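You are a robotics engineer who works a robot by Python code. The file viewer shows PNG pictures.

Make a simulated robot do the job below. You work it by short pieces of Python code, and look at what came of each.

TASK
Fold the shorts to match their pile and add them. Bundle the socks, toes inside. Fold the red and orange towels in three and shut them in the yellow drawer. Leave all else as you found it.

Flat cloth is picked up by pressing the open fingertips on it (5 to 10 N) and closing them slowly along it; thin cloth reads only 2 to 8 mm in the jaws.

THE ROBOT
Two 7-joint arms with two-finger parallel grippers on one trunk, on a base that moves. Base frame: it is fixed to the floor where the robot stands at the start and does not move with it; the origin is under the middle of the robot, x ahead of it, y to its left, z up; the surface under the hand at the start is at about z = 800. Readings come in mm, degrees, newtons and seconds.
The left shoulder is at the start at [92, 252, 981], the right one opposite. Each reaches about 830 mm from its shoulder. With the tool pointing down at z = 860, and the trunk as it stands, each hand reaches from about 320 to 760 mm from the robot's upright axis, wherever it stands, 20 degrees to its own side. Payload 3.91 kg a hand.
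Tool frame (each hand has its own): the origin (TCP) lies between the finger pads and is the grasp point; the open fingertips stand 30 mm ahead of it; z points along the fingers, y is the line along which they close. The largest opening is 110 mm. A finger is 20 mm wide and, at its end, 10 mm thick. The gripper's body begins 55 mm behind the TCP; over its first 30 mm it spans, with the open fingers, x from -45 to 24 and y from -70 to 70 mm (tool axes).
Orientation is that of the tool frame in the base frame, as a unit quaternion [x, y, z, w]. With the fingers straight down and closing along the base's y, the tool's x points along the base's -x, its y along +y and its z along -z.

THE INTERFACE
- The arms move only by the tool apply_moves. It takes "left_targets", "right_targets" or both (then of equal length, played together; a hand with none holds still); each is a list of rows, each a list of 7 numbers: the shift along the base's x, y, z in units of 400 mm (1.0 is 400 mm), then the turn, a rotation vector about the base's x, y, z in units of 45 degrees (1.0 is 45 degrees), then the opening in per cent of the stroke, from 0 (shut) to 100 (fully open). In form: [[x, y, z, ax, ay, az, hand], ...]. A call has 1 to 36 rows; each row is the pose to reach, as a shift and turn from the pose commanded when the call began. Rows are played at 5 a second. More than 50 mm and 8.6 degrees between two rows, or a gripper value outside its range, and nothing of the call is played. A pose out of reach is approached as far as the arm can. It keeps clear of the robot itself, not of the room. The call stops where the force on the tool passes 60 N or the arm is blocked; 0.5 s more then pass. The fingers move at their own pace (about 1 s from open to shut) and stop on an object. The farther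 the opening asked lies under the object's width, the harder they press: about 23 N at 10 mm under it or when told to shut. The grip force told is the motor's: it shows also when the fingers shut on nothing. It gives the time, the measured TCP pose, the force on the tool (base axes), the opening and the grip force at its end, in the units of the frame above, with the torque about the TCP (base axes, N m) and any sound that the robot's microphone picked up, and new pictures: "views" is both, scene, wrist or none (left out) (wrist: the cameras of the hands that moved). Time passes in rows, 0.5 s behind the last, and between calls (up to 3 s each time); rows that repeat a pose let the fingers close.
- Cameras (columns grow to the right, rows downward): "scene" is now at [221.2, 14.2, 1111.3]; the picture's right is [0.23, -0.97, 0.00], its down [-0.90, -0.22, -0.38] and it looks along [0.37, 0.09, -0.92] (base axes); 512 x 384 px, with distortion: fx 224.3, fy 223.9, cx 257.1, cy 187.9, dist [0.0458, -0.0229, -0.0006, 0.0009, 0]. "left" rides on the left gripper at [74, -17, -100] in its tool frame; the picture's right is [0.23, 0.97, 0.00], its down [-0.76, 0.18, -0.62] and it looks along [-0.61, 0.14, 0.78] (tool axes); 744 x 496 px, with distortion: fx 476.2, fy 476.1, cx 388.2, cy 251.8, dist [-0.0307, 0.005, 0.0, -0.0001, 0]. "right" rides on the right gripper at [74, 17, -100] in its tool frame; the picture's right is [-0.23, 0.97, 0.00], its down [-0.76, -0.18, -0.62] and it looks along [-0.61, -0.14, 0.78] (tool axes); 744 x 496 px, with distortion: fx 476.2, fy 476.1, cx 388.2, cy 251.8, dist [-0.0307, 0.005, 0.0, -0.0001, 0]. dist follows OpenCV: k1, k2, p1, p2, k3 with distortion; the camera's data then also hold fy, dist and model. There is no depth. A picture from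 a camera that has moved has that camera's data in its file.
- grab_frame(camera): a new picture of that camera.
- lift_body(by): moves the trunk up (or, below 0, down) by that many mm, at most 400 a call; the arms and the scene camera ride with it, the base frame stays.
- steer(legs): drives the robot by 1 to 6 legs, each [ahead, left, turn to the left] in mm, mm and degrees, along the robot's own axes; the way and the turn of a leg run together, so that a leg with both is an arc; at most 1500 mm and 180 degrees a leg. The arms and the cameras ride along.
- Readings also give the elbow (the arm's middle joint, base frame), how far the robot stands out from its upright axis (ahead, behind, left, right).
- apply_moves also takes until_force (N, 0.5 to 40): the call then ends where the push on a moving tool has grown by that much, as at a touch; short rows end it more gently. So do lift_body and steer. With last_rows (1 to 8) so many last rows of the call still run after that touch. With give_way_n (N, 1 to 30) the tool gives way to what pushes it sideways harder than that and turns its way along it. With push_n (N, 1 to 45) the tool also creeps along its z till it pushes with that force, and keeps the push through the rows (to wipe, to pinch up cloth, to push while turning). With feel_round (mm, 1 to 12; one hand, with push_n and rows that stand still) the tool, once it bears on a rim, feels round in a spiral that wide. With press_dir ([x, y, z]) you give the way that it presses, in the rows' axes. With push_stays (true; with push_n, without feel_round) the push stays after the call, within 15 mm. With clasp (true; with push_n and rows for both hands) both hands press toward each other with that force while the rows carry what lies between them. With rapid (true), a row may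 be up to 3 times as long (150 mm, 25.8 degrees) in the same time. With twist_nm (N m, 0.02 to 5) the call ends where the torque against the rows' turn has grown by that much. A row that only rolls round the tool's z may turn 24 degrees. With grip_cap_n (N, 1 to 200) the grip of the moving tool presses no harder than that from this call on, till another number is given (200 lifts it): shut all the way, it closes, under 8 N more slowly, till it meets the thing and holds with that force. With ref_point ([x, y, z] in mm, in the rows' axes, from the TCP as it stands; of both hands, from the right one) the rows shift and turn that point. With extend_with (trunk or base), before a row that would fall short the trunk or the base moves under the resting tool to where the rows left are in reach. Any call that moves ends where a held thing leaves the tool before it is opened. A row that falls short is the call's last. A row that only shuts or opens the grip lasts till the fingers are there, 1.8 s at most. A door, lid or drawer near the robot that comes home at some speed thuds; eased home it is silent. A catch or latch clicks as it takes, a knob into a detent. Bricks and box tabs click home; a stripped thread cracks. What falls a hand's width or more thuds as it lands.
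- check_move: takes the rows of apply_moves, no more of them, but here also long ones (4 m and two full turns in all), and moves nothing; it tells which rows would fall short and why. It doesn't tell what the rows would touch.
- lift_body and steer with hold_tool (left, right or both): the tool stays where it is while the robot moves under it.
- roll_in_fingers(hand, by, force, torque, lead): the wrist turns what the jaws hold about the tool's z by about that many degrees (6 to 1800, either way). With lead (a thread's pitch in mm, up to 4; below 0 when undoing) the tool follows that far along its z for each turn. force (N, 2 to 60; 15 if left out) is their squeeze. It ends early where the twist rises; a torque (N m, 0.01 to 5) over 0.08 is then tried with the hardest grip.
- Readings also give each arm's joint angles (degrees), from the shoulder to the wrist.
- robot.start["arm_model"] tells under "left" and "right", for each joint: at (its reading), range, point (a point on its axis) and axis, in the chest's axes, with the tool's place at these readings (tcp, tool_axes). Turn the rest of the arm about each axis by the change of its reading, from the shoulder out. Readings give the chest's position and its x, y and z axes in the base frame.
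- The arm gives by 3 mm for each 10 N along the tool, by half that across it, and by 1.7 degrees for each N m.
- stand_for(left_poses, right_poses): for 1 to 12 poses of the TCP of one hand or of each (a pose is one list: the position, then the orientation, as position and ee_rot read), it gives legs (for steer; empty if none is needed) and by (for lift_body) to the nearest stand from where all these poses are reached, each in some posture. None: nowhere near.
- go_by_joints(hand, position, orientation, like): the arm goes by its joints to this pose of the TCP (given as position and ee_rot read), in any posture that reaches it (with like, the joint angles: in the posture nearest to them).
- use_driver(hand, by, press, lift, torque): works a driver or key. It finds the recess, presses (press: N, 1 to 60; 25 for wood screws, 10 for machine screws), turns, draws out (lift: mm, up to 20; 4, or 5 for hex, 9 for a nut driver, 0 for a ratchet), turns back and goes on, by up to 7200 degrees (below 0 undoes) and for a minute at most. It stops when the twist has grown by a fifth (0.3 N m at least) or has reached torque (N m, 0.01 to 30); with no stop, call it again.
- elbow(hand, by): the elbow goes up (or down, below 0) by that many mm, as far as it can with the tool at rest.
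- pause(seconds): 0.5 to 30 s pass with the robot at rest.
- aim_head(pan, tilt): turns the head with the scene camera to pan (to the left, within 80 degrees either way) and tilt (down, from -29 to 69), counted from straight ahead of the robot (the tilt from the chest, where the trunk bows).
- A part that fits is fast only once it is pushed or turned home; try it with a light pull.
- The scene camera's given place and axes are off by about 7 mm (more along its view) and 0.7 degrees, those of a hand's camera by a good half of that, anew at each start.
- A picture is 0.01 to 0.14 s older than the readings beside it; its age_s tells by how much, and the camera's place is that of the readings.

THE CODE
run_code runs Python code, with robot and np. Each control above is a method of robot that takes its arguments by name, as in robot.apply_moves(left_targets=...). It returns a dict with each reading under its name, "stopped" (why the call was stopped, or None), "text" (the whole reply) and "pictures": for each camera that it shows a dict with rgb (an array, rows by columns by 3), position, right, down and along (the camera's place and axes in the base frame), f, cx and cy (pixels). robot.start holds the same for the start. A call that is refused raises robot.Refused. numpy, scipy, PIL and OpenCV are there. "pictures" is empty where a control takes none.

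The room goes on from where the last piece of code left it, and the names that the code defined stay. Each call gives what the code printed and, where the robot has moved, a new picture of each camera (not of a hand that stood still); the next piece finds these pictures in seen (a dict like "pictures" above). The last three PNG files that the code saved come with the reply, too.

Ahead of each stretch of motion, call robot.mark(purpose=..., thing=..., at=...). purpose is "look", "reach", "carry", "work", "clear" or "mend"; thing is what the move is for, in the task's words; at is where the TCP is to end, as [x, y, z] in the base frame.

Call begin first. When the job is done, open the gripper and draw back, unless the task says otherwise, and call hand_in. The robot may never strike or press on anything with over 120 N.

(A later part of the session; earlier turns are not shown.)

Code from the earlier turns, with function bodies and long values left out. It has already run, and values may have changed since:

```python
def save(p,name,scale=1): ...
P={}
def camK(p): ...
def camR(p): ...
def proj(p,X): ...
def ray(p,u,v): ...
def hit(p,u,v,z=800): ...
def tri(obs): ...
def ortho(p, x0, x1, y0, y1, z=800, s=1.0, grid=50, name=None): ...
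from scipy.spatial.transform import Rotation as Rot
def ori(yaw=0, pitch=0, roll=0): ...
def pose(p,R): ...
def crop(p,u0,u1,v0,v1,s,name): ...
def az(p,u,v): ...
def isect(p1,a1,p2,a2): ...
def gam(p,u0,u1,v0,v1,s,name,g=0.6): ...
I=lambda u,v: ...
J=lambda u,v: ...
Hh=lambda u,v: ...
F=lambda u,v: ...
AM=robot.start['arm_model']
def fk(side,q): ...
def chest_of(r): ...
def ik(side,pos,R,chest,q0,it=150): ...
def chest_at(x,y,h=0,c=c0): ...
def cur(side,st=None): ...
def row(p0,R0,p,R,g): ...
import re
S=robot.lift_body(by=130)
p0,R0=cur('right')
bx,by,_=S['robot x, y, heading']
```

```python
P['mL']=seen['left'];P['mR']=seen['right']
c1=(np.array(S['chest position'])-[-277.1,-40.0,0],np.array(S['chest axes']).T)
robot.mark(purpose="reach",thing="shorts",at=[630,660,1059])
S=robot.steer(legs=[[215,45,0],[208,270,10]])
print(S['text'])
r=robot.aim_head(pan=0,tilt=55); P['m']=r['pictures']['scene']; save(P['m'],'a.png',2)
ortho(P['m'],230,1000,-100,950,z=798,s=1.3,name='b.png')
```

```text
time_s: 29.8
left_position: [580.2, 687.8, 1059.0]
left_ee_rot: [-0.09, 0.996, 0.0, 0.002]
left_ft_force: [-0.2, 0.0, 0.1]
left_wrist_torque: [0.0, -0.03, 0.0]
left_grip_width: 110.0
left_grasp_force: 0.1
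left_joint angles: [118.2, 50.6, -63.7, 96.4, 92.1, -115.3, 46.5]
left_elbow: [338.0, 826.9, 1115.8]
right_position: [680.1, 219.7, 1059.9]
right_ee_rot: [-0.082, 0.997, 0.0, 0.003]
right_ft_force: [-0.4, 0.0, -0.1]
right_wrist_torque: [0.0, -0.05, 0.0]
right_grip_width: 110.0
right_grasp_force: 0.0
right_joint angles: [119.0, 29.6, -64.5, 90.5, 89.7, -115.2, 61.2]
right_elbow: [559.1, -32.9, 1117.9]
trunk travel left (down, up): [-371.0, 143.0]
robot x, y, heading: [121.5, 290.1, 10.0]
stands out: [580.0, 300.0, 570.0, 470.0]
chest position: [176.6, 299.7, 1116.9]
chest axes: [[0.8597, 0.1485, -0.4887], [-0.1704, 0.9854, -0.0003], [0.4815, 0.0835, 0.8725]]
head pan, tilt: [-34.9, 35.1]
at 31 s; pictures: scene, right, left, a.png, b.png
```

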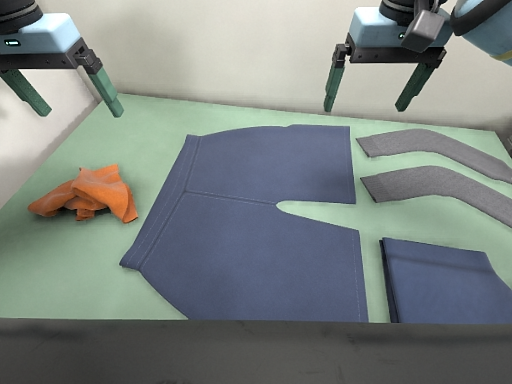

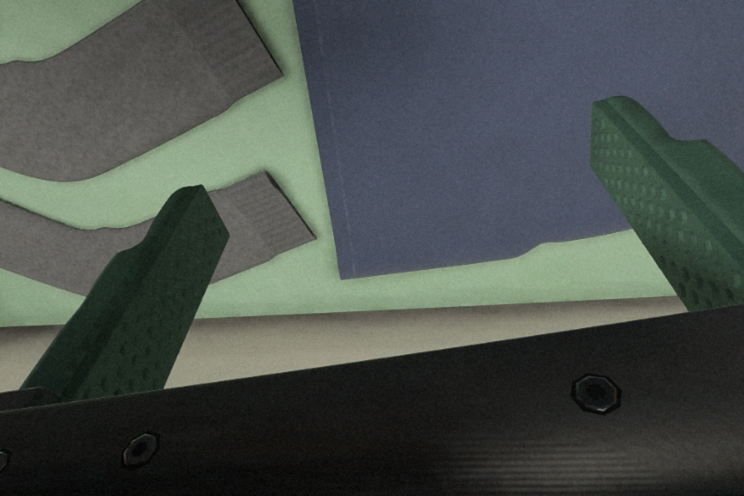

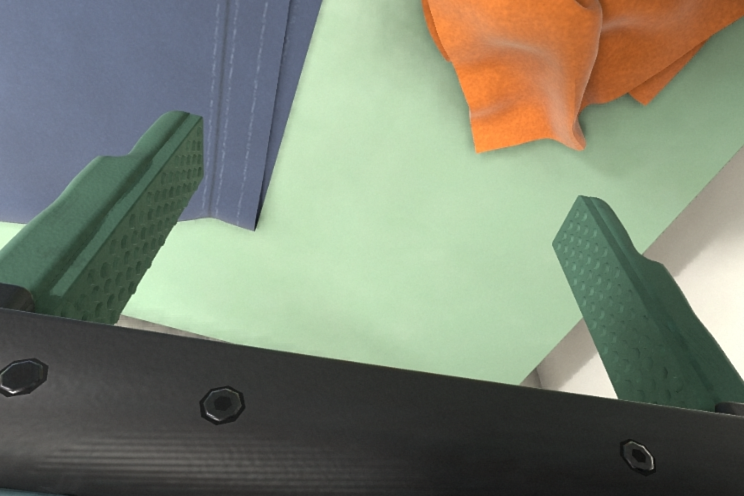

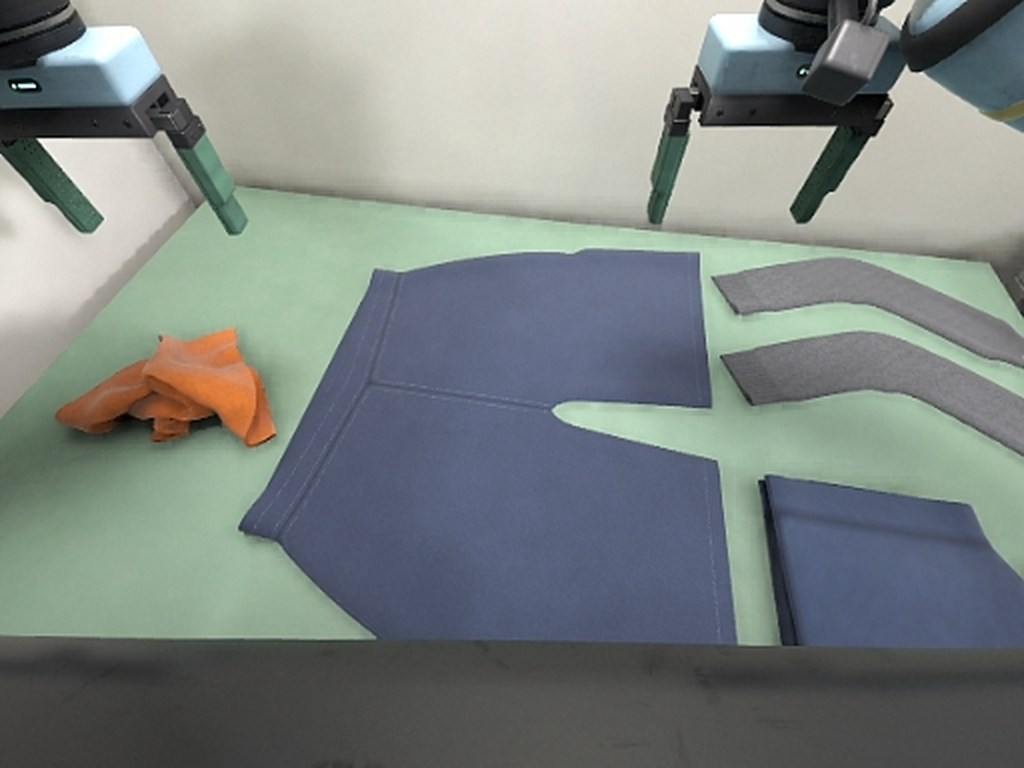

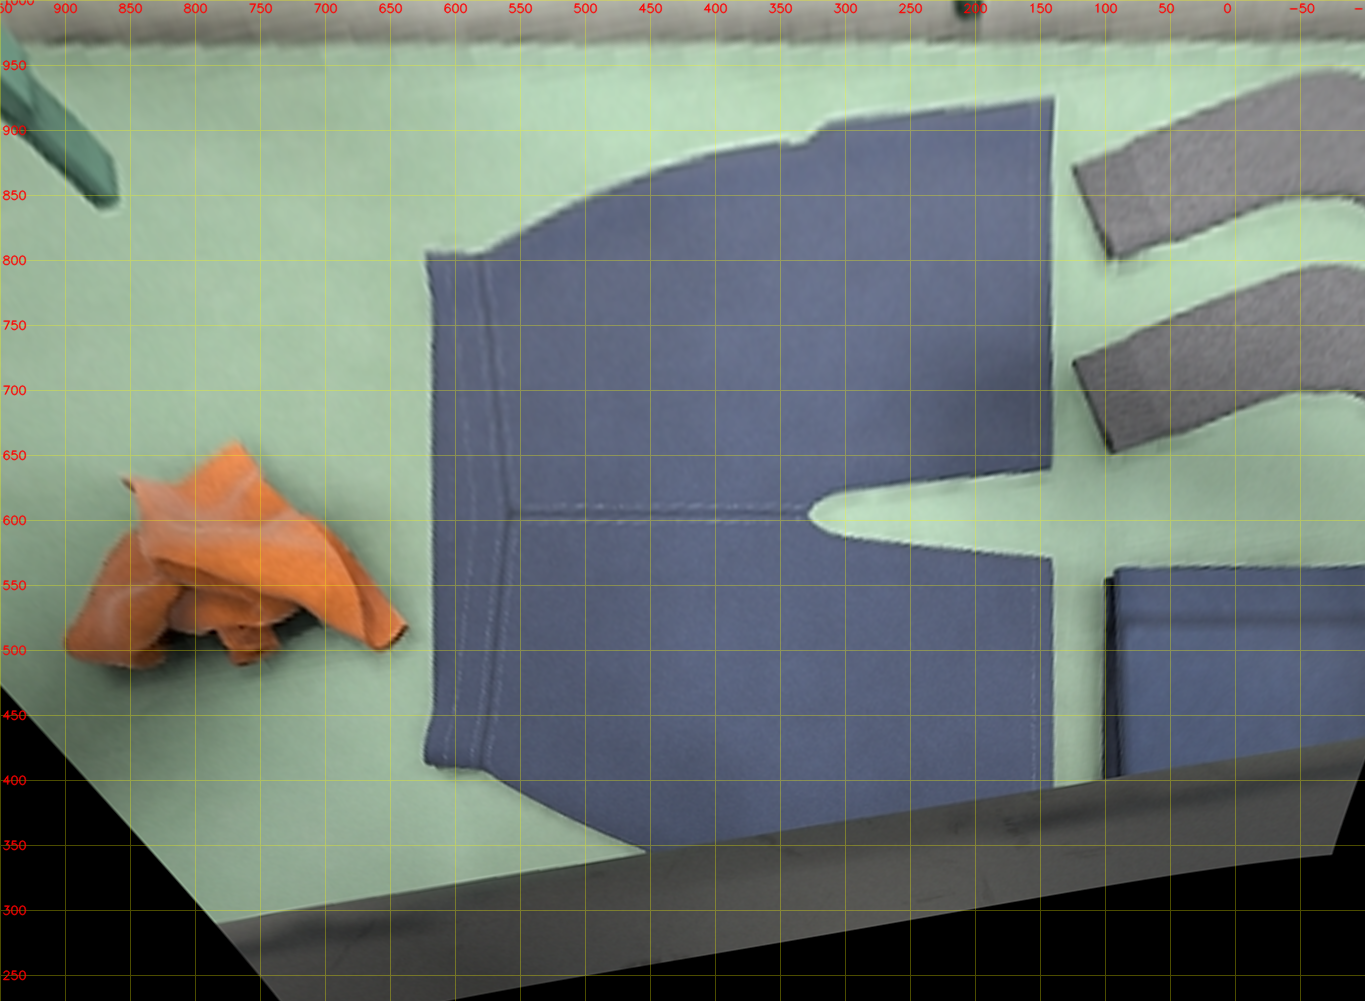

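```python
P['nL']=seen['left'];P['nR']=seen['right']
print('hem far corner',tri([(P['nR'],341,279),(P['m'],349.5,126.5),Hh(0,0) if 0 else (P['h'],209,59.5)]))
print('sock cuff',tri([(P['nR'],283,75),(P['m'],360,178),(P['h'],207.5,103)]))
print('near hem corner',tri([(P['mL'],217,45),(P['iL'],139,122),(P['h'],153,299)]))
print('crotch',tri([(P['mL'],387,362),(robot.start['pictures']['left'],420,235),(P['m'],275.5,205)]))
print('waist far',tri([(P['nL'],255,231),(P['m'],187,134.5)]))
ortho(P['nR'],680,1000,0,400,z=798,s=2.5,name='a.png',grid=25)
ortho(P['nL'],550,900,450,900,z=798,s=2.5,name='b.png',grid=25)
```

```text
hem far corner (array([930.4, 143.8, 793.4]), [[-10.3, 0.1], [-2.4, -0.9], [-1.1, 0.7]])
sock cuff (array([724.1, 126.1, 791.1]), [[-12.4, 5.3], [-2.0, 0.4], [-2.3, 0.8]])
near hem corner (array([296.7, 146.7, 781.3]), [[-5.6, 0.9], [3.8, -9.5], [-1.6, -2.9]])
crotch (array([574.5, 340. , 837.3]), [[-8.6, 5.3], [-7.0, -7.5], [-5.8, 1.0]])
waist far (array([838.4, 645. , 759.9]), [[-1.5, 2.3], [-0.3, 0.8]])
at 31 s; pictures: a.png, b.png
```

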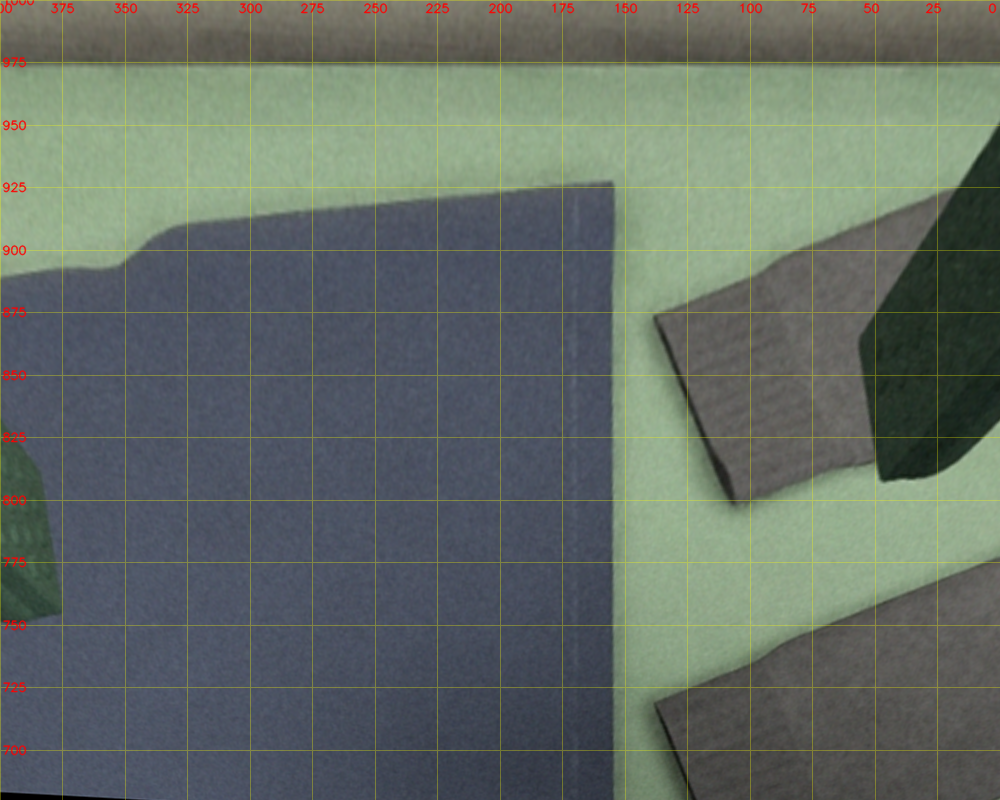

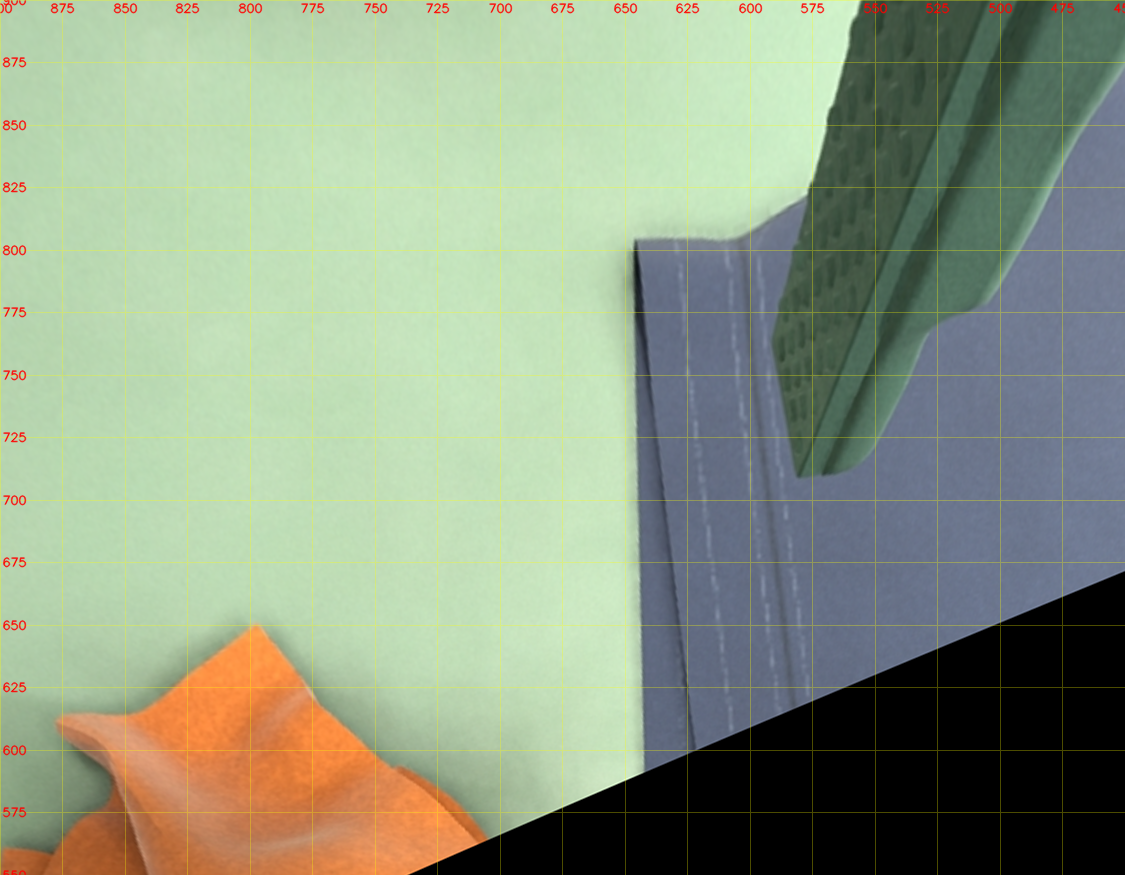

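```python
from scipy.optimize import least_squares
P['sL']=robot.start['pictures']['left'];P['sR']=robot.start['pictures']['right']
def corr(p,d):
    R=camR(p); q=dict(p)
    q['position']=np.array(p['position'],float)+R.T@d[:3]
    R2=(R.T@Rot.from_rotvec(np.radians(d[3:6])).as_matrix()).T
    q['right'],q['down'],q['along']=R2; return q
def tipw(pos,quat,loc): return np.array(pos)+Rot.from_quat(quat).apply(loc)
st=robot.start
L0=(st['left_position'],st['left_ee_rot']);R0_=(st['right_position'],st['right_ee_rot'])
L1=([240.4,271.8,929.6],[-0.002,1,-0.001,0.003]);R1=([257.3,-206.4,930.1],[0.004,1,0.001,0.002])
L2=(S['left_position'],S['left_ee_rot']);R2_=(S['right_position'],S['right_ee_rot'])
A_,B_=[0,59,29],[0,-59,29]
h2=lambda u,v:(u/2-.25,v/2-.25)
fixed=[('h',L0,A_,h2(62,250)),('h',L0,B_,h2(217,252)),('h',R0_,A_,h2(665,242)),('h',R0_,B_,h2(820,241)),
('a',L0,A_,h2(73,503)),('a',L0,B_,h2(224,506)),('a',R0_,A_,h2(657,494)),('a',R0_,B_,h2(808,497)),
('b',L0,A_,h2(602,402)),('b',L0,B_,h2(696,464)),('c',R0_,A_,h2(181,566)),('c',R0_,B_,h2(335,467)),
('f',L0,A_,h2(294,230)),('f',L0,B_,h2(408,259)),('f',R0_,A_,h2(846,346)),
('m',L2,A_,h2(91,225)),('m',L2,B_,h2(236,229)),('m',R2_,A_,h2(655,219)),('m',R2_,B_,h2(801,217)),
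('j',L1,A_,h2(463,400)),('j',L1,B_,h2(557,444)),('l',R1,A_,h2(380,444)),('l',R1,B_,h2(502,394))]
fixed+=[('sL',L0,[9,-55,30],(202,117)),('sL',L0,[-9,-55,30],(202,178)),('sL',L0,[9,55,30],(582,196)),('sL',L0,[-9,55,30],(554,245)),
('sR',R0_,[9,-55,30],(203,185)),('sR',R0_,[-9,-55,30],(229,235)),('sR',R0_,[9,55,30],(592,103)),('sR',R0_,[-9,55,30],(591,164))]
pts={'hemfar':[('nR',341,279),('m',349.3,126.3),('h',208.7,59.5),('i',*I(280,64)[1:]),('j',*J(882,129)[1:])],
'cuff1':[('nR',283,75),('m',360,178),('h',207.5,103),('i',*I(274,232)[1:]),('j',*J(848,213)[1:])],
'cuff2':[('nR',316,238),('m',355.5,138.5),('h',213.5,69.5),('i',*I(306,107)[1:]),('j',*J(891,154)[1:])],
'hemnear':[('mL',217,45),('iL',139,122),('h',153,299),('i',*I(62,826)[1:]),('j',*J(598,502)[1:])],
'heminner':[('mL',220,318),('sL',62,113),('m',359,230.5),('i',*I(193,392)[1:]),('j',*J(767,286)[1:]),('h',*Hh(150,88)[1:]),('f',*F(367,51)[1:])],
'crotch':[('sL',420,235),('m',275.5,205),('h',102.5,135.5),('f',193,135.5),('j',*J(564,198)[1:])],
'waistfar':[('nL',255,231),('m',187,134.5),('e',438.5,90.5)],
'tabcorner':[('iR',246,108),('mR',289,36),('i',*I(1358,906)[1:]),('h',490,327.5),('l',254.5,231.5)],
'toe':[('sR',278,291),('h',382.5,121),('i',*I(1078,295)[1:]),('f',480.5,186.5)],
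'hemlow':[('mR',453,260),('i',*I(1005,477)[1:]),('h',*Hh(1100,253)[1:]),('sR',587,51)],
'pileFR':[('mR',587,304),('i',*I(705,356)[1:]),('h',*Hh(728,77)[1:]),('m',485.5,252.5)]}
names=list(pts); X0=np.array([tri([(P[k],u,v) for k,u,v in pts[n]])[0] for n in names])
ci=lambda k:1 if k.endswith('L') else 2 if k.endswith('R') else 0
def res(x,show=False):
    D=x[:18].reshape(3,6);X=x[18:].reshape(-1,3);out=[]
    for k,(pos,q),loc,uv in fixed:
        e=proj(corr(P[k],D[ci(k)]),tipw(pos,q,loc))[0]-uv; out+=list(e/(2.0 if ci(k)==0 else 2.5))
        if show: print(k,e)
    for n,Xn in zip(names,X):
        es=[]
        for k,u,v in pts[n]:
            e=proj(corr(P[k],D[ci(k)]),Xn)[0]-[u,v]; out+=list(e/(1.0 if ci(k)==0 else 4)); es.append(e.round(1).tolist())
        if show: print(n,Xn,es)
    out+=list(D[0]/[5,5,8,.6,.6,.6])+list(D[1]/[3,3,4,.4,.4,.4])+list(D[2]/[3,3,4,.4,.4,.4])
    return np.array(out)
sol=least_squares(res,np.r_[np.zeros(18),X0.ravel()],loss='soft_l1')
DD=sol.x[:18].reshape(3,6);print(np.round(DD,2).tolist());res(sol.x,True);
```

```text
[[-15.76, -4.73, -9.02, -0.08, -0.41, -0.59], [0.39, -2.73, 9.41, 0.08, -0.89, -0.05], [-3.83, 0.29, 12.28, -0.04, 0.67, 0.02]]
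h [-1.7  0.8]
h [-2.8  0.3]
h [ 2.6 -0.4]
h [0.7 0.3]
a [-1.   0.4]
a [-2.2 -0.9]
a [ 2.4 -1. ]
a [-0.6 -0.6]
b [-0.5  0.6]
b [-1.5 -0.9]
c [ 3.4 -2.4]
c [0.6 0.7]
f [0.7 0.8]
f [-1.2 -0.4]
f [2.1 0.3]
m [-1.1  1.6]
m [-1.9  0.1]
m [ 2.8 -0.2]
m [0.6 0.8]
j [0.4 0.4]
j [-2.4 -0.8]
l [ 2.5 -0.6]
l [0.5 0.8]
sL [0.6 1.2]
sL [ 1.6 -2.4]
sL [-1.3  1.1]
sL [ 0.9 -1.2]
sR [0. 1.]
sR [ 0.  -0.6]
sR [-0.2  0.6]
sR [-1.4 -0.4]
hemfar [914.7 163.  810.6] [[2.4, -0.8], [-0.0, 0.2], [-0.1, -0.1], [0.2, 0.0], [0.5, -0.0]]
cuff1 [721.9 142.3 803.2] [[1.0, -0.9], [-0.0, 0.0], [-0.1, -0.4], [0.1, 0.2], [0.3, 0.2]]
cuff2 [869.9 144.4 805.1] [[1.6, 0.6], [0.3, 0.1], [0.1, 0.1], [-0.2, 0.1], [0.1, -0.1]]
hemnear [288.1 154.8 806.5] [[-1.4, 1.3], [-3.1, -0.2], [-0.7, -0.8], [-0.1, 0.9], [-0.2, 0.8]]
heminner [569.5 158.8 803.2] [[-0.0, -0.3], [-2.2, -0.3], [-1.5, -0.2], [0.0, 0.1], [0.2, -0.7], [-0.1, 0.4], [0.5, 0.2]]
crotch [600.4 347.6 802.8] [[-0.9, 0.1], [-0.4, 0.2], [-0.1, 0.5], [0.6, -0.3], [-0.1, -0.6]]
waistfar [794.3 641.9 808.3] [[-0.8, 0.3], [-0.0, -0.2], [-0.2, 0.1]]
tabcorner [ 261.2 -276.3  800.3] [[2.2, -0.5], [1.8, -1.6], [0.4, 0.6], [0.0, -0.2], [0.3, -0.8]]
toe [ 650.8 -258.4  806.6] [[5.1, 1.0], [0.4, 0.2], [-0.0, 0.2], [0.2, 0.0]]
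hemlow [ 519.3 -205.   792.5] [[-3.5, 18.2], [-0.3, 0.6], [-7.4, -8.9], [-292.2, -4.2]]
pileFR [554.7 -73.5 827.5] [[6.7, 0.5], [0.4, 0.4], [0.1, 0.1], [0.1, -0.3]]
at 31 s; pictures: none, as the robot has not moved
```

```python
pts['hemlow']=pts['hemlow'][:3]
def res(x,show=False):
    D=x[:18].reshape(3,6);fy,fz,gy,gz=x[18:22];X=x[22:].reshape(-1,3);out=[]
    for k,(pos,q),loc,uv in fixed:
        loc=np.array(loc,float)
        if ci(k)==0: loc=loc+[0,np.sign(loc[1])*fy,fz]
        else: loc=loc+[0,np.sign(loc[1])*gy,gz]
        e=proj(corr(P[k],D[ci(k)]),tipw(pos,q,loc))[0]-uv; out+=list(e/(2.0 if ci(k)==0 else 2.5))
    for n,Xn in zip(names,X):
        es=[]
        for k,u,v in pts[n]:
            e=proj(corr(P[k],D[ci(k)]),Xn)[0]-[u,v]; out+=list(e/(1.0 if ci(k)==0 else 4)); es.append(e.round(1).tolist())
        if show: print(n,Xn,es)
    out+=list(D[0]/[6,6,8,.6,.6,.6])+list(D[1]/[3,3,4,.4,.4,.4])+list(D[2]/[3,3,4,.4,.4,.4])+[fy/3,fz/3,gy/2,gz/3]
    return np.array(out)
X0=np.array([tri([(P[k],u,v) for k,u,v in pts[n]])[0] for n in names])
sol=least_squares(res,np.r_[np.zeros(22),X0.ravel()],loss='soft_l1')
DD=sol.x[:18].reshape(3,6);print(np.round(DD,2).tolist(),sol.x[18:22]);res(sol.x,True)
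def C(p,cam='scene'): return corr(p,DD[{'scene':0,'left':1,'right':2}[cam]])
ortho(C(P['m']),230,1000,-100,950,z=804,s=1.3,name='a.png')
ortho(C(P['h']),230,1000,-330,450,z=826,s=1.3,name='b.png')
ortho(C(P['mL'],'left'),230,650,50,700,z=804,s=2,name='c.png')
```

```text
[[-15.27, -3.04, -9.19, 0.02, -0.4, -0.58], [-0.08, -1.42, 4.51, 0.21, -0.74, 0.03], [-4.69, 1.81, 7.54, 0.11, 0.98, 0.03]] [ 2.1  1.6  1.9 -0.8]
hemfar [914.8 162.7 810.7] [[0.8, -1.2], [-0.1, 0.0], [-0.1, -0.2], [0.2, 0.1], [0.4, -0.1]]
cuff1 [721.  141.8 803.4] [[0.0, -0.5], [-0.0, 0.0], [-0.2, -0.4], [0.1, 0.3], [0.2, 0.1]]
cuff2 [869.9 144.  805.1] [[0.3, 0.3], [0.2, -0.1], [0.0, 0.1], [-0.2, 0.2], [-0.0, -0.1]]
hemnear [286.8 153.6 807.4] [[-1.8, 1.8], [-2.0, -0.9], [-0.8, -0.7], [0.0, 0.6], [-0.1, 0.7]]
heminner [567.9 157.7 804.3] [[-0.7, -1.2], [-0.4, -1.3], [-1.0, -0.1], [0.1, -0.1], [0.2, -0.8], [-0.1, 0.2], [0.5, 0.0]]
crotch [600.5 347.5 802.2] [[-2.0, -1.3], [-0.6, 0.0], [-0.0, 0.3], [0.5, -0.4], [-0.3, -0.6]]
waistfar [794.5 641.2 808.3] [[-1.0, 0.3], [0.1, -0.3], [-0.4, 0.1]]
tabcorner [ 260.2 -276.5  800. ] [[3.0, -1.4], [1.1, -0.8], [0.2, 0.6], [0.1, -0.3], [0.4, -0.8]]
toe [ 652.  -260.2  805.2] [[3.8, -0.3], [0.4, 0.0], [0.0, 0.5], [0.2, -0.2]]
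hemlow [ 474.9 -193.8  820.8] [[2.2, 1.0], [0.8, 0.1], [-0.2, 0.1]]
pileFR [553.7 -73.7 827.8] [[2.5, -1.0], [0.2, 0.4], [-0.0, -0.1], [0.2, -0.3]]
at 31 s; pictures: a.png, b.png, c.png
```

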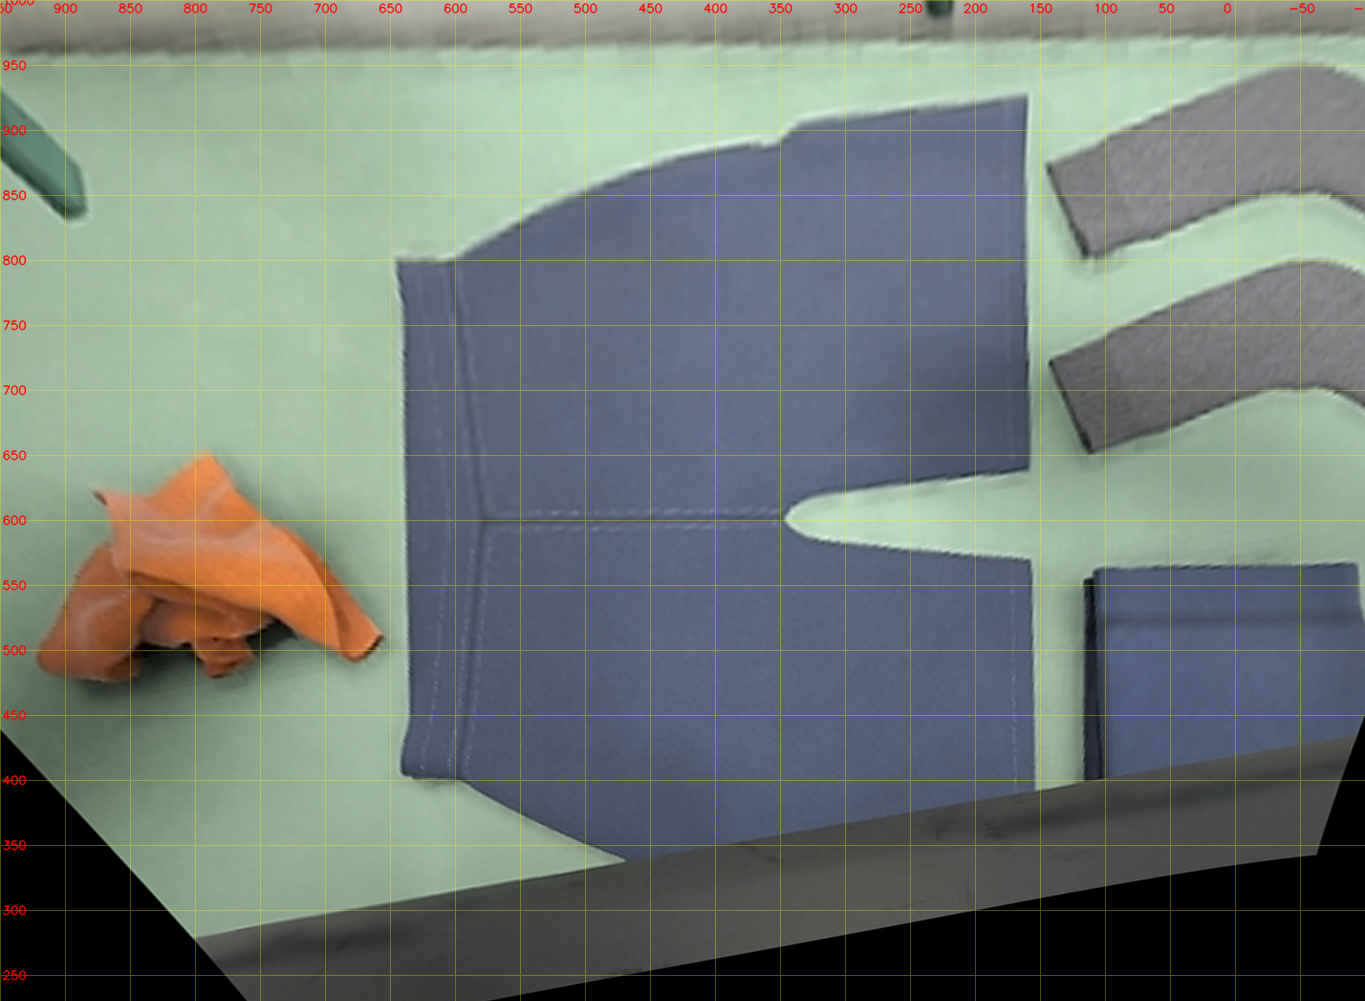

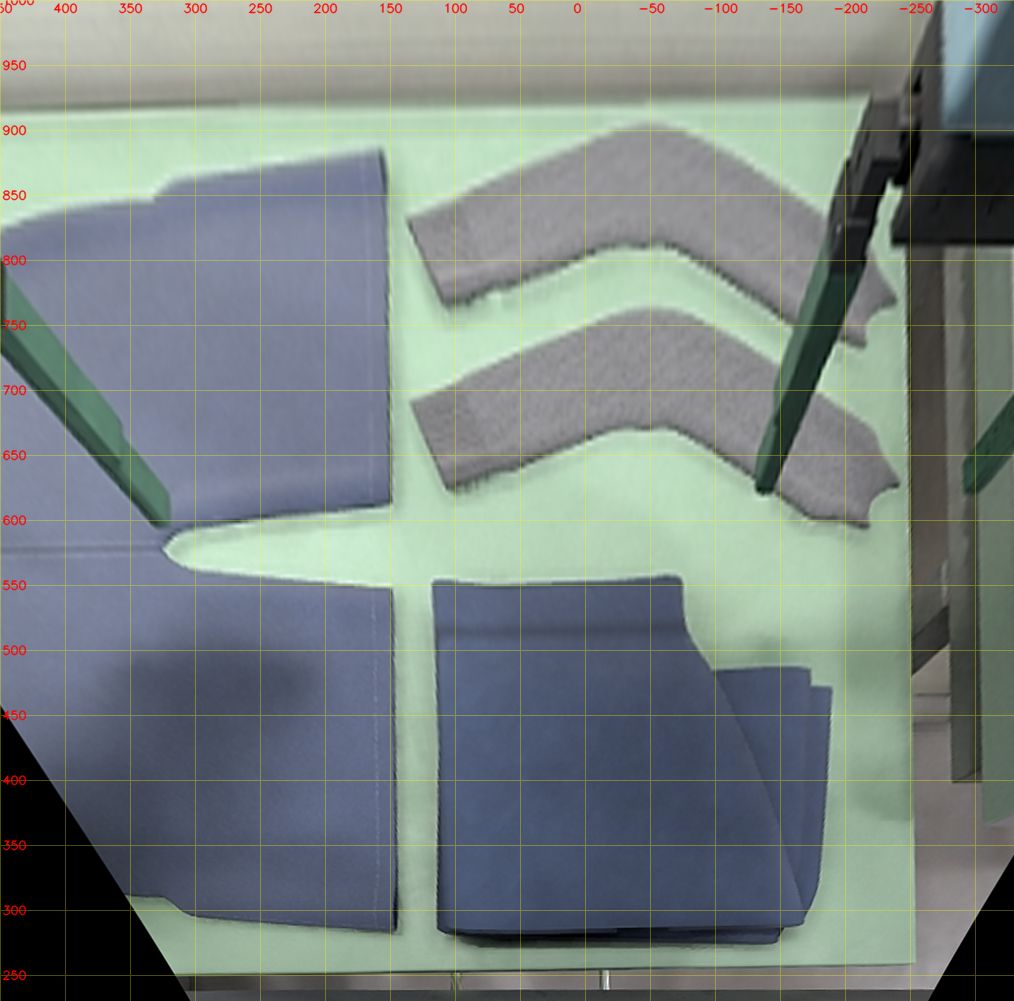

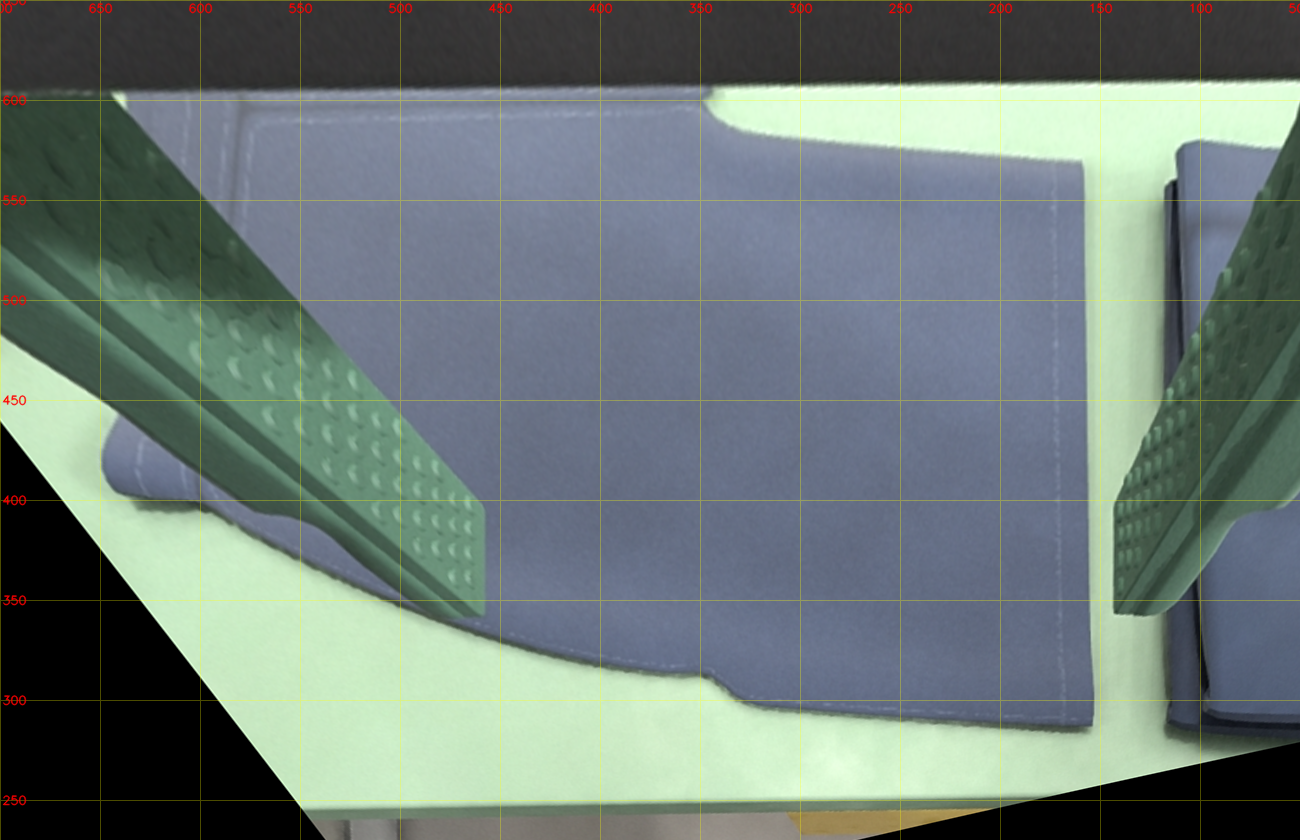

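```python
print('cab floor',hit(C(P['i']),108,312,0))
obs=[(C(P['d']),100+248/3,760/3),(C(P['b']),70/3,475/3),(C(P['j']),55,90),(C(P['j']),150,320),(C(P['i']),60,301.5),(C(P['e']),80+460/5,200/5)]
A=[];b=[]
for p,u,v in obs:
    w=ray(p,u,v)[:2];w/=np.linalg.norm(w);n=np.array([-w[1],w[0]]);A.append(n);b.append(n@p['position'][:2])
A=np.array(A);b=np.array(b);xy=np.linalg.lstsq(A,b,rcond=None)[0];print('cab corner',xy,A@xy-b)
def emul(base,p,R):
    # pose as it would look from the present stand
    bx,by,h=S['robot x, y, heading']; T=Rot.from_euler('z',h-base[2],degrees=True)
    return T.apply(np.array(p,float)-[base[0],base[1],0])+[bx,by,0],T*R
def test(base,side,wps):
    p0,R0=cur(side); rows=[row(p0,R0,*emul(base,p,R),30) for p,R in wps]
    return robot.check_move(**{side+'_targets':rows})['text'][:200]
def tcp(tip,R): return np.array(tip,float)-30*R.apply([0,0,1])
for base in ((160,285,10),(165,285,10),(155,285,12)):
    print(base,test(base,'right',[([800,200,950],ori(60)),([883,200,870],ori(90)),([883,200,826],ori(90))]),test(base,'left',[([700,600,950],ori(-60)),([776,585,870],ori(-90)),([776,585,826],ori(-90))]))
for base in ((100,290,0),(70,280,0),(40,270,0),(60,280,-8)):
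  for pit in (0,15,30):
    print(base,pit,test(base,'right',[([600,200,1000],ori(60)),([450,195,950],ori(90)),(tcp([300,195,812],ori(90,pit)),ori(90,pit))]),'|',test(base,'left',[([600,585,950],ori(-60)),([500,585,900],ori(-90)),(tcp([412,585,812],ori(-90,pit)),ori(-90,pit))]))
```

```text
cab floor [ 82.  630.6   0. ]
cab corner [ 77.1 613. ] [-1.  -0.2 -1.7  1.8 -0.2  1.3]
(160, 285, 10) every row is in reach every row is in reach
(165, 285, 10) every row is in reach every row is in reach
(155, 285, 12) every row is in reach every row is in reach
(100, 290, 0) 0 right hand would fall short: row 3 (row 3: joint 4 at its end (1 is at the shoulder); short by 90.0 mm and 0.0 degrees; the last pose is in reach with the trunk moved by 100.0 mm; with extend_with the | left hand would fall short: row 3 (row 3: joint 4 at its end (1 is at the shoulder); short by 4.0 mm and 0.0 degrees; the last pose is in reach with the trunk moved by 50.0 mm; with extend_with the ro
(100, 290, 0) 15 right hand would fall short: row 3 (row 3: joint 4 at its end (1 is at the shoulder); short by 121.0 mm and 10.0 degrees; the last pose is in reach with the trunk moved by 100.0 mm; with extend_with t | left hand would fall short: row 3 (row 3: joint 4 at its end (1 is at the shoulder); short by 51.0 mm and 8.0 degrees; the last pose is in reach with the trunk moved by 100.0 mm; with extend_with the 
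(100, 290, 0) 30 right hand would fall short: row 3 (row 3: joint 4 at its end (1 is at the shoulder); short by 142.0 mm and 23.0 degrees; no clear posture reaches the last pose from here; it does with the base -200.0 | left hand would fall short: row 3 (row 3: joint 4 at its end (1 is at the shoulder); short by 75.0 mm and 21.0 degrees; the last pose is in reach with the trunk moved by 100.0 mm; with extend_with the
(70, 280, 0) 0 right hand would fall short: row 3 (row 3: joint 4 at its end (1 is at the shoulder); short by 34.0 mm and 0.0 degrees; the last pose is in reach with the trunk moved by 50.0 mm; with extend_with the  | every row is in reach
(70, 280, 0) 15 right hand would fall short: row 3 (row 3: joint 4 at its end (1 is at the shoulder); short by 84.0 mm and 7.0 degrees; the last pose is in reach with the trunk moved by 100.0 mm; with extend_with the | left hand would fall short: row 3 (row 3: joint 4 at its end (1 is at the shoulder); short by 24.0 mm and 3.0 degrees; the last pose is in reach with the trunk moved by 50.0 mm; with extend_with the r
(70, 280, 0) 30 right hand would fall short: row 3 (row 3: joint 4 at its end (1 is at the shoulder); short by 113.0 mm and 19.0 degrees; the last pose is in reach with the trunk moved by 100.0 mm; with extend_with t | left hand would fall short: row 3 (row 3: joint 4 at its end (1 is at the shoulder); short by 53.0 mm and 14.0 degrees; the last pose is in reach with the trunk moved by 100.0 mm; with extend_with the
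(40, 270, 0) 0 every row is in reach | every row is in reach
(40, 270, 0) 15 right hand would fall short: row 3 (row 3: joint 4 at its end (1 is at the shoulder); short by 42.0 mm and 3.0 degrees; the last pose is in reach with the trunk moved by 50.0 mm; with extend_with the  | every row is in reach
(40, 270, 0) 30 right hand would fall short: row 3 (row 3: joint 4 at its end (1 is at the shoulder); short by 80.0 mm and 13.0 degrees; the last pose is in reach with the trunk moved by 100.0 mm; with extend_with th | left hand would fall short: row 3 (row 3: joint 4 at its end (1 is at the shoulder); short by 30.0 mm and 8.0 degrees; the last pose is in reach with the trunk moved by 50.0 mm; with extend_with the r
(60, 280, -8) 0 every row is in reach | every row is in reach
(60, 280, -8) 15 right hand would fall short: row 3 (row 3: joint 4 at its end (1 is at the shoulder); short by 25.0 mm and 2.0 degrees; the last pose is in reach with the trunk moved by 50.0 mm; with extend_with the  | left hand would fall short: row 3 (row 3: joint 4 at its end (1 is at the shoulder); short by 43.0 mm and 6.0 degrees; the last pose is in reach with the trunk moved by 100.0 mm; with extend_with the 
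(60, 280, -8) 30 right hand would fall short: row 3 (row 3: joint 4 at its end (1 is at the shoulder); short by 67.0 mm and 12.0 degrees; the last pose is in reach with the trunk moved by 50.0 mm; with extend_with the | left hand would fall short: row 3 (row 3: joint 4 at its end (1 is at the shoulder); short by 67.0 mm and 18.0 degrees; the last pose is in reach with the trunk moved by 100.0 mm; with extend_with the
at 31 s; pictures: scene
```

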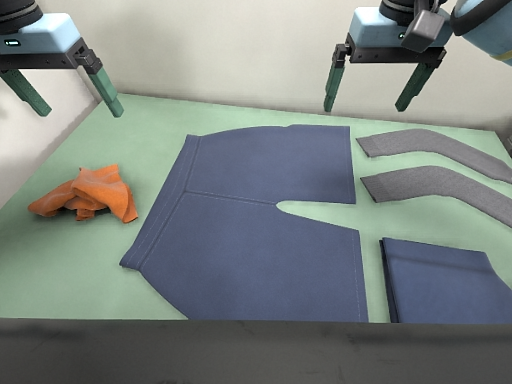

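```python
robot.mark(purpose="reach",thing="shorts",at=[680,220,1060])
S=robot.lift_body(by=135,hold_tool='both')
print(S['text'])
def front(z,yo):
    p0,R0=cur('right'); R=ori(0,-50,20); zt=R.apply([0,0,1]); xs=list(range(260,-140,-14))
    wp=[([400,-100,z+150],ori(0,-20,20))]+[(np.array([x,yo,z])-30*zt,R) for x in xs]
    t=robot.check_move(right_targets=[row(p0,R0,*emul((0,0,0),p,Rr),0) for p,Rr in wp])['text']
    m=re.search(r'\(row (\d+): ([^;]*); short by ([\d.]+)',t)
    return (xs[int(m.group(1))-2]+float(m.group(3)),m.group(2)) if m else t
for z in (800,680,620,560):
    print(z,[front(z,yo) for yo in (0,-150)])
for base in ((210,285,10),(220,285,10),(230,285,10),(235,290,5),(210,280,14)):
    print(base,test(base,'right',[([800,200,950],ori(60)),([883,200,870],ori(90)),([883,200,826],ori(90))]),test(base,'left',[([700,600,950],ori(-60)),([776,585,870],ori(-90)),([776,585,826],ori(-90))]))
for base in ((130,285,5),(110,280,0),(90,270,-5),(60,250,-10)):
  for pit in (0,15,30):
    print(base,pit,test(base,'right',[([600,200,1000],ori(60)),([450,195,950],ori(90)),(tcp([300,195,812],ori(90,pit)),ori(90,pit))])[:110],'|',test(base,'left',[([600,585,950],ori(-60)),([500,585,900],ori(-90)),(tcp([412,585,812],ori(-90,pit)),ori(-90,pit))])[:110])
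```

```text
time_s: 34.0
left_position: [582.5, 685.6, 1056.5]
left_ee_rot: [-0.089, 0.996, 0.002, 0.0]
left_ft_force: [-0.4, 0.0, 0.2]
left_wrist_torque: [0.0, -0.06, -0.01]
left_grip_width: 110.0
left_grasp_force: 0.1
left_joint angles: [91.0, 47.8, -77.0, 87.0, 83.4, -95.9, 38.6]
left_elbow: [296.1, 806.0, 1218.9]
right_position: [683.0, 217.5, 1056.7]
right_ee_rot: [-0.083, 0.997, 0.0, 0.001]
right_ft_force: [-0.3, 0.1, -0.3]
right_wrist_torque: [0.0, -0.03, 0.0]
right_grip_width: 110.0
right_grasp_force: 0.1
right_joint angles: [91.6, 28.0, -77.0, 80.3, 80.9, -97.6, 51.1]
right_elbow: [503.8, -31.9, 1211.9]
the left upper arm leant on something, up to 32 N
trunk travel left (down, up): [-503.0, 11.0]
robot x, y, heading: [121.7, 290.2, 10.0]
stands out: [590.0, 280.0, 550.0, 460.0]
chest position: [121.6, 287.6, 1253.3]
chest axes: [[0.9702, 0.1679, -0.1748], [-0.1702, 0.9854, 0.0018], [0.1725, 0.028, 0.9846]]
head pan, tilt: [-0.1, 54.9]
stops so far: 1
stopped: the arm was blocked (no touch is felt); the commanded pose is now the measured one
800 [(23.0, "the arm would meet the robot's body"), (16.0, "the arm would meet the robot's body")]
680 [(26.0, "the arm would meet the robot's body"), (28.0, "the arm would meet the robot's body")]
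620 [(302.0, 'the arm is stretched'), (45.0, "the arm would meet the robot's body")]
560 [(363.0, 'the arm is stretched'), (332.0, 'the arm is stretched')]
(210, 285, 10) right hand would fall short: row 2, 3 (row 2: the arm is stretched; short by 18.0 mm and 5.0 degrees; the last pose is in reach with the trunk moved by -100.0 mm; with extend_with the robot looks for  every row is in reach
(220, 285, 10) right hand would fall short: row 2, 3 (row 2: the arm is stretched; short by 7.0 mm and 2.0 degrees; the last pose is in reach with the trunk moved by -100.0 mm; with extend_with the robot looks for a every row is in reach
(230, 285, 10) right hand would fall short: row 3 (row 3: the arm is stretched; short by 33.0 mm and 0.0 degrees; the last pose is in reach with the trunk moved by -100.0 mm; with extend_with the robot looks for a p every row is in reach
(235, 290, 5) right hand would fall short: row 2, 3 (row 2: the arm is stretched; short by 15.0 mm and 4.0 degrees; the last pose is in reach with the trunk moved by -100.0 mm; with extend_with the robot looks for  every row is in reach
(210, 280, 14) right hand would fall short: row 3 (row 3: the arm is stretched; short by 40.0 mm and 0.0 degrees; the last pose is in reach with the trunk moved by -100.0 mm; with extend_with the robot looks for a p left hand would fall short: row 3 (row 3: the arm is stretched; short by 29.0 mm and 0.0 degrees; the last pose is in reach with the trunk moved by -100.0 mm; with extend_with the robot looks for a pl
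(130, 285, 5) 0 every row is in reach | every row is in reach
(130, 285, 5) 15 right hand would fall short: row 3 (row 3: the arm would meet the robot's body; short by 12.0 mm and 1.0 degre | every row is in reach
(130, 285, 5) 30 right hand would fall short: row 3 (row 3: the arm would meet the robot's body; short by 53.0 mm and 8.0 degre | every row is in reach
(110, 280, 0) 0 every row is in reach | every row is in reach
(110, 280, 0) 15 every row is in reach | every row is in reach
(110, 280, 0) 30 right hand would fall short: row 3 (row 3: the arm would meet the robot's body; short by 30.0 mm and 4.0 degre | every row is in reach
(90, 270, -5) 0 every row is in reach | every row is in reach
(90, 270, -5) 15 every row is in reach | every row is in reach
(90, 270, -5) 30 right hand would fall short: row 3 (row 3: the arm would meet the robot's body; short by 6.0 mm and 1.0 degree | every row is in reach
(60, 250, -10) 0 every row is in reach | every row is in reach
(60, 250, -10) 15 every row is in reach | every row is in reach
(60, 250, -10) 30 every row is in reach | every row is in reach
at 34 s; pictures: scene, right
```

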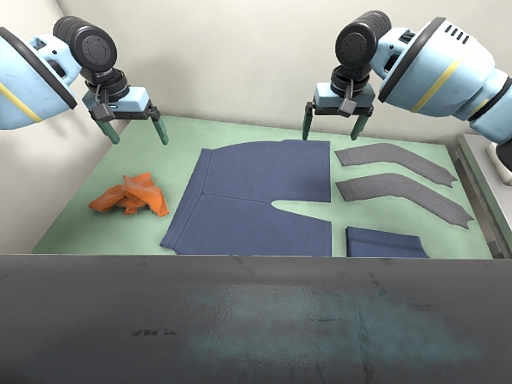

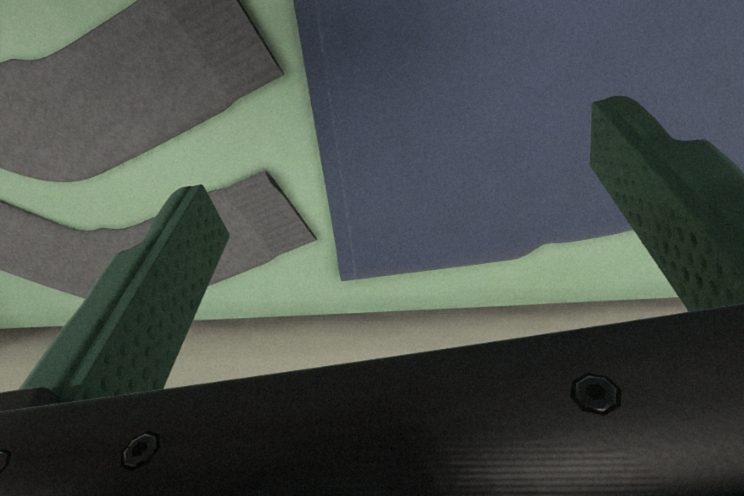

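```python
c2=(np.array([0.3,0,1253.3]),Rot.from_euler('y',10.07,degrees=True).as_matrix())
robot.mark(purpose="mend",thing="left arm off the cabinet",at=[622,680,1057])
S=robot.steer(legs=[[39,-13,0]])
print(S['text'])
robot.mark(purpose="reach",thing="shorts",at=[722,212,925])
S=robot.lift_body(by=-135)
print(S['text'])
```

```text
time_s: 35.5
left_position: [618.0, 681.6, 1057.6]
left_ee_rot: [-0.089, 0.996, 0.001, 0.003]
left_ft_force: [-0.4, 0.2, 0.1]
left_wrist_torque: [-0.02, -0.04, 0.0]
left_grip_width: 110.0
left_grasp_force: 0.1
left_joint angles: [90.9, 47.8, -77.0, 87.1, 83.4, -95.8, 38.6]
left_elbow: [335.1, 800.0, 1219.2]
right_position: [718.9, 213.7, 1059.9]
right_ee_rot: [-0.083, 0.997, -0.001, 0.003]
right_ft_force: [-0.2, 0.2, -0.5]
right_wrist_torque: [-0.02, 0.0, 0.02]
right_grip_width: 110.0
right_grasp_force: 0.0
right_joint angles: [91.6, 28.0, -76.9, 80.3, 80.9, -97.6, 51.2]
right_elbow: [544.1, -38.0, 1212.9]
the left upper arm leant on something, up to 23 N
trunk travel left (down, up): [-503.0, 11.0]
robot x, y, heading: [165.4, 286.2, 10.0]
stands out: [580.0, 280.0, 550.0, 460.0]
chest position: [156.6, 283.9, 1253.8]
chest axes: [[0.9708, 0.1684, -0.1708], [-0.171, 0.9853, -0.0004], [0.1682, 0.0296, 0.9853]]
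head pan, tilt: [-0.1, 54.9]
stops so far: 1
time_s: 37.6
left_position: [619.1, 681.6, 922.8]
left_ee_rot: [-0.089, 0.996, 0.001, 0.003]
left_ft_force: [-0.3, -0.2, 0.3]
left_wrist_torque: [0.03, -0.03, 0.01]
left_grip_width: 110.0
left_grasp_force: 0.0
left_joint angles: [87.4, 47.4, -43.4, 102.4, 71.9, -114.3, 42.6]
left_elbow: [364.0, 809.1, 994.0]
right_position: [719.9, 213.0, 925.8]
right_ee_rot: [-0.083, 0.997, 0.001, 0.003]
right_ft_force: [-0.3, 0.0, -0.1]
right_wrist_torque: [-0.02, -0.02, 0.01]
right_grip_width: 110.0
right_grasp_force: 0.0
right_joint angles: [95.1, 27.8, -53.1, 96.4, 69.0, -115.3, 57.0]
right_elbow: [582.0, -34.9, 993.1]
trunk travel left (down, up): [-368.0, 146.0]
robot x, y, heading: [165.6, 286.2, 10.0]
stands out: [580.0, 300.0, 560.0, 460.0]
chest position: [217.0, 293.9, 1112.9]
chest axes: [[0.8573, 0.1488, -0.4929], [-0.171, 0.9853, 0.0], [0.4856, 0.0842, 0.8701]]
head pan, tilt: [-0.1, 54.9]
stops so far: 1
at 38 s; pictures: scene, right, left
```

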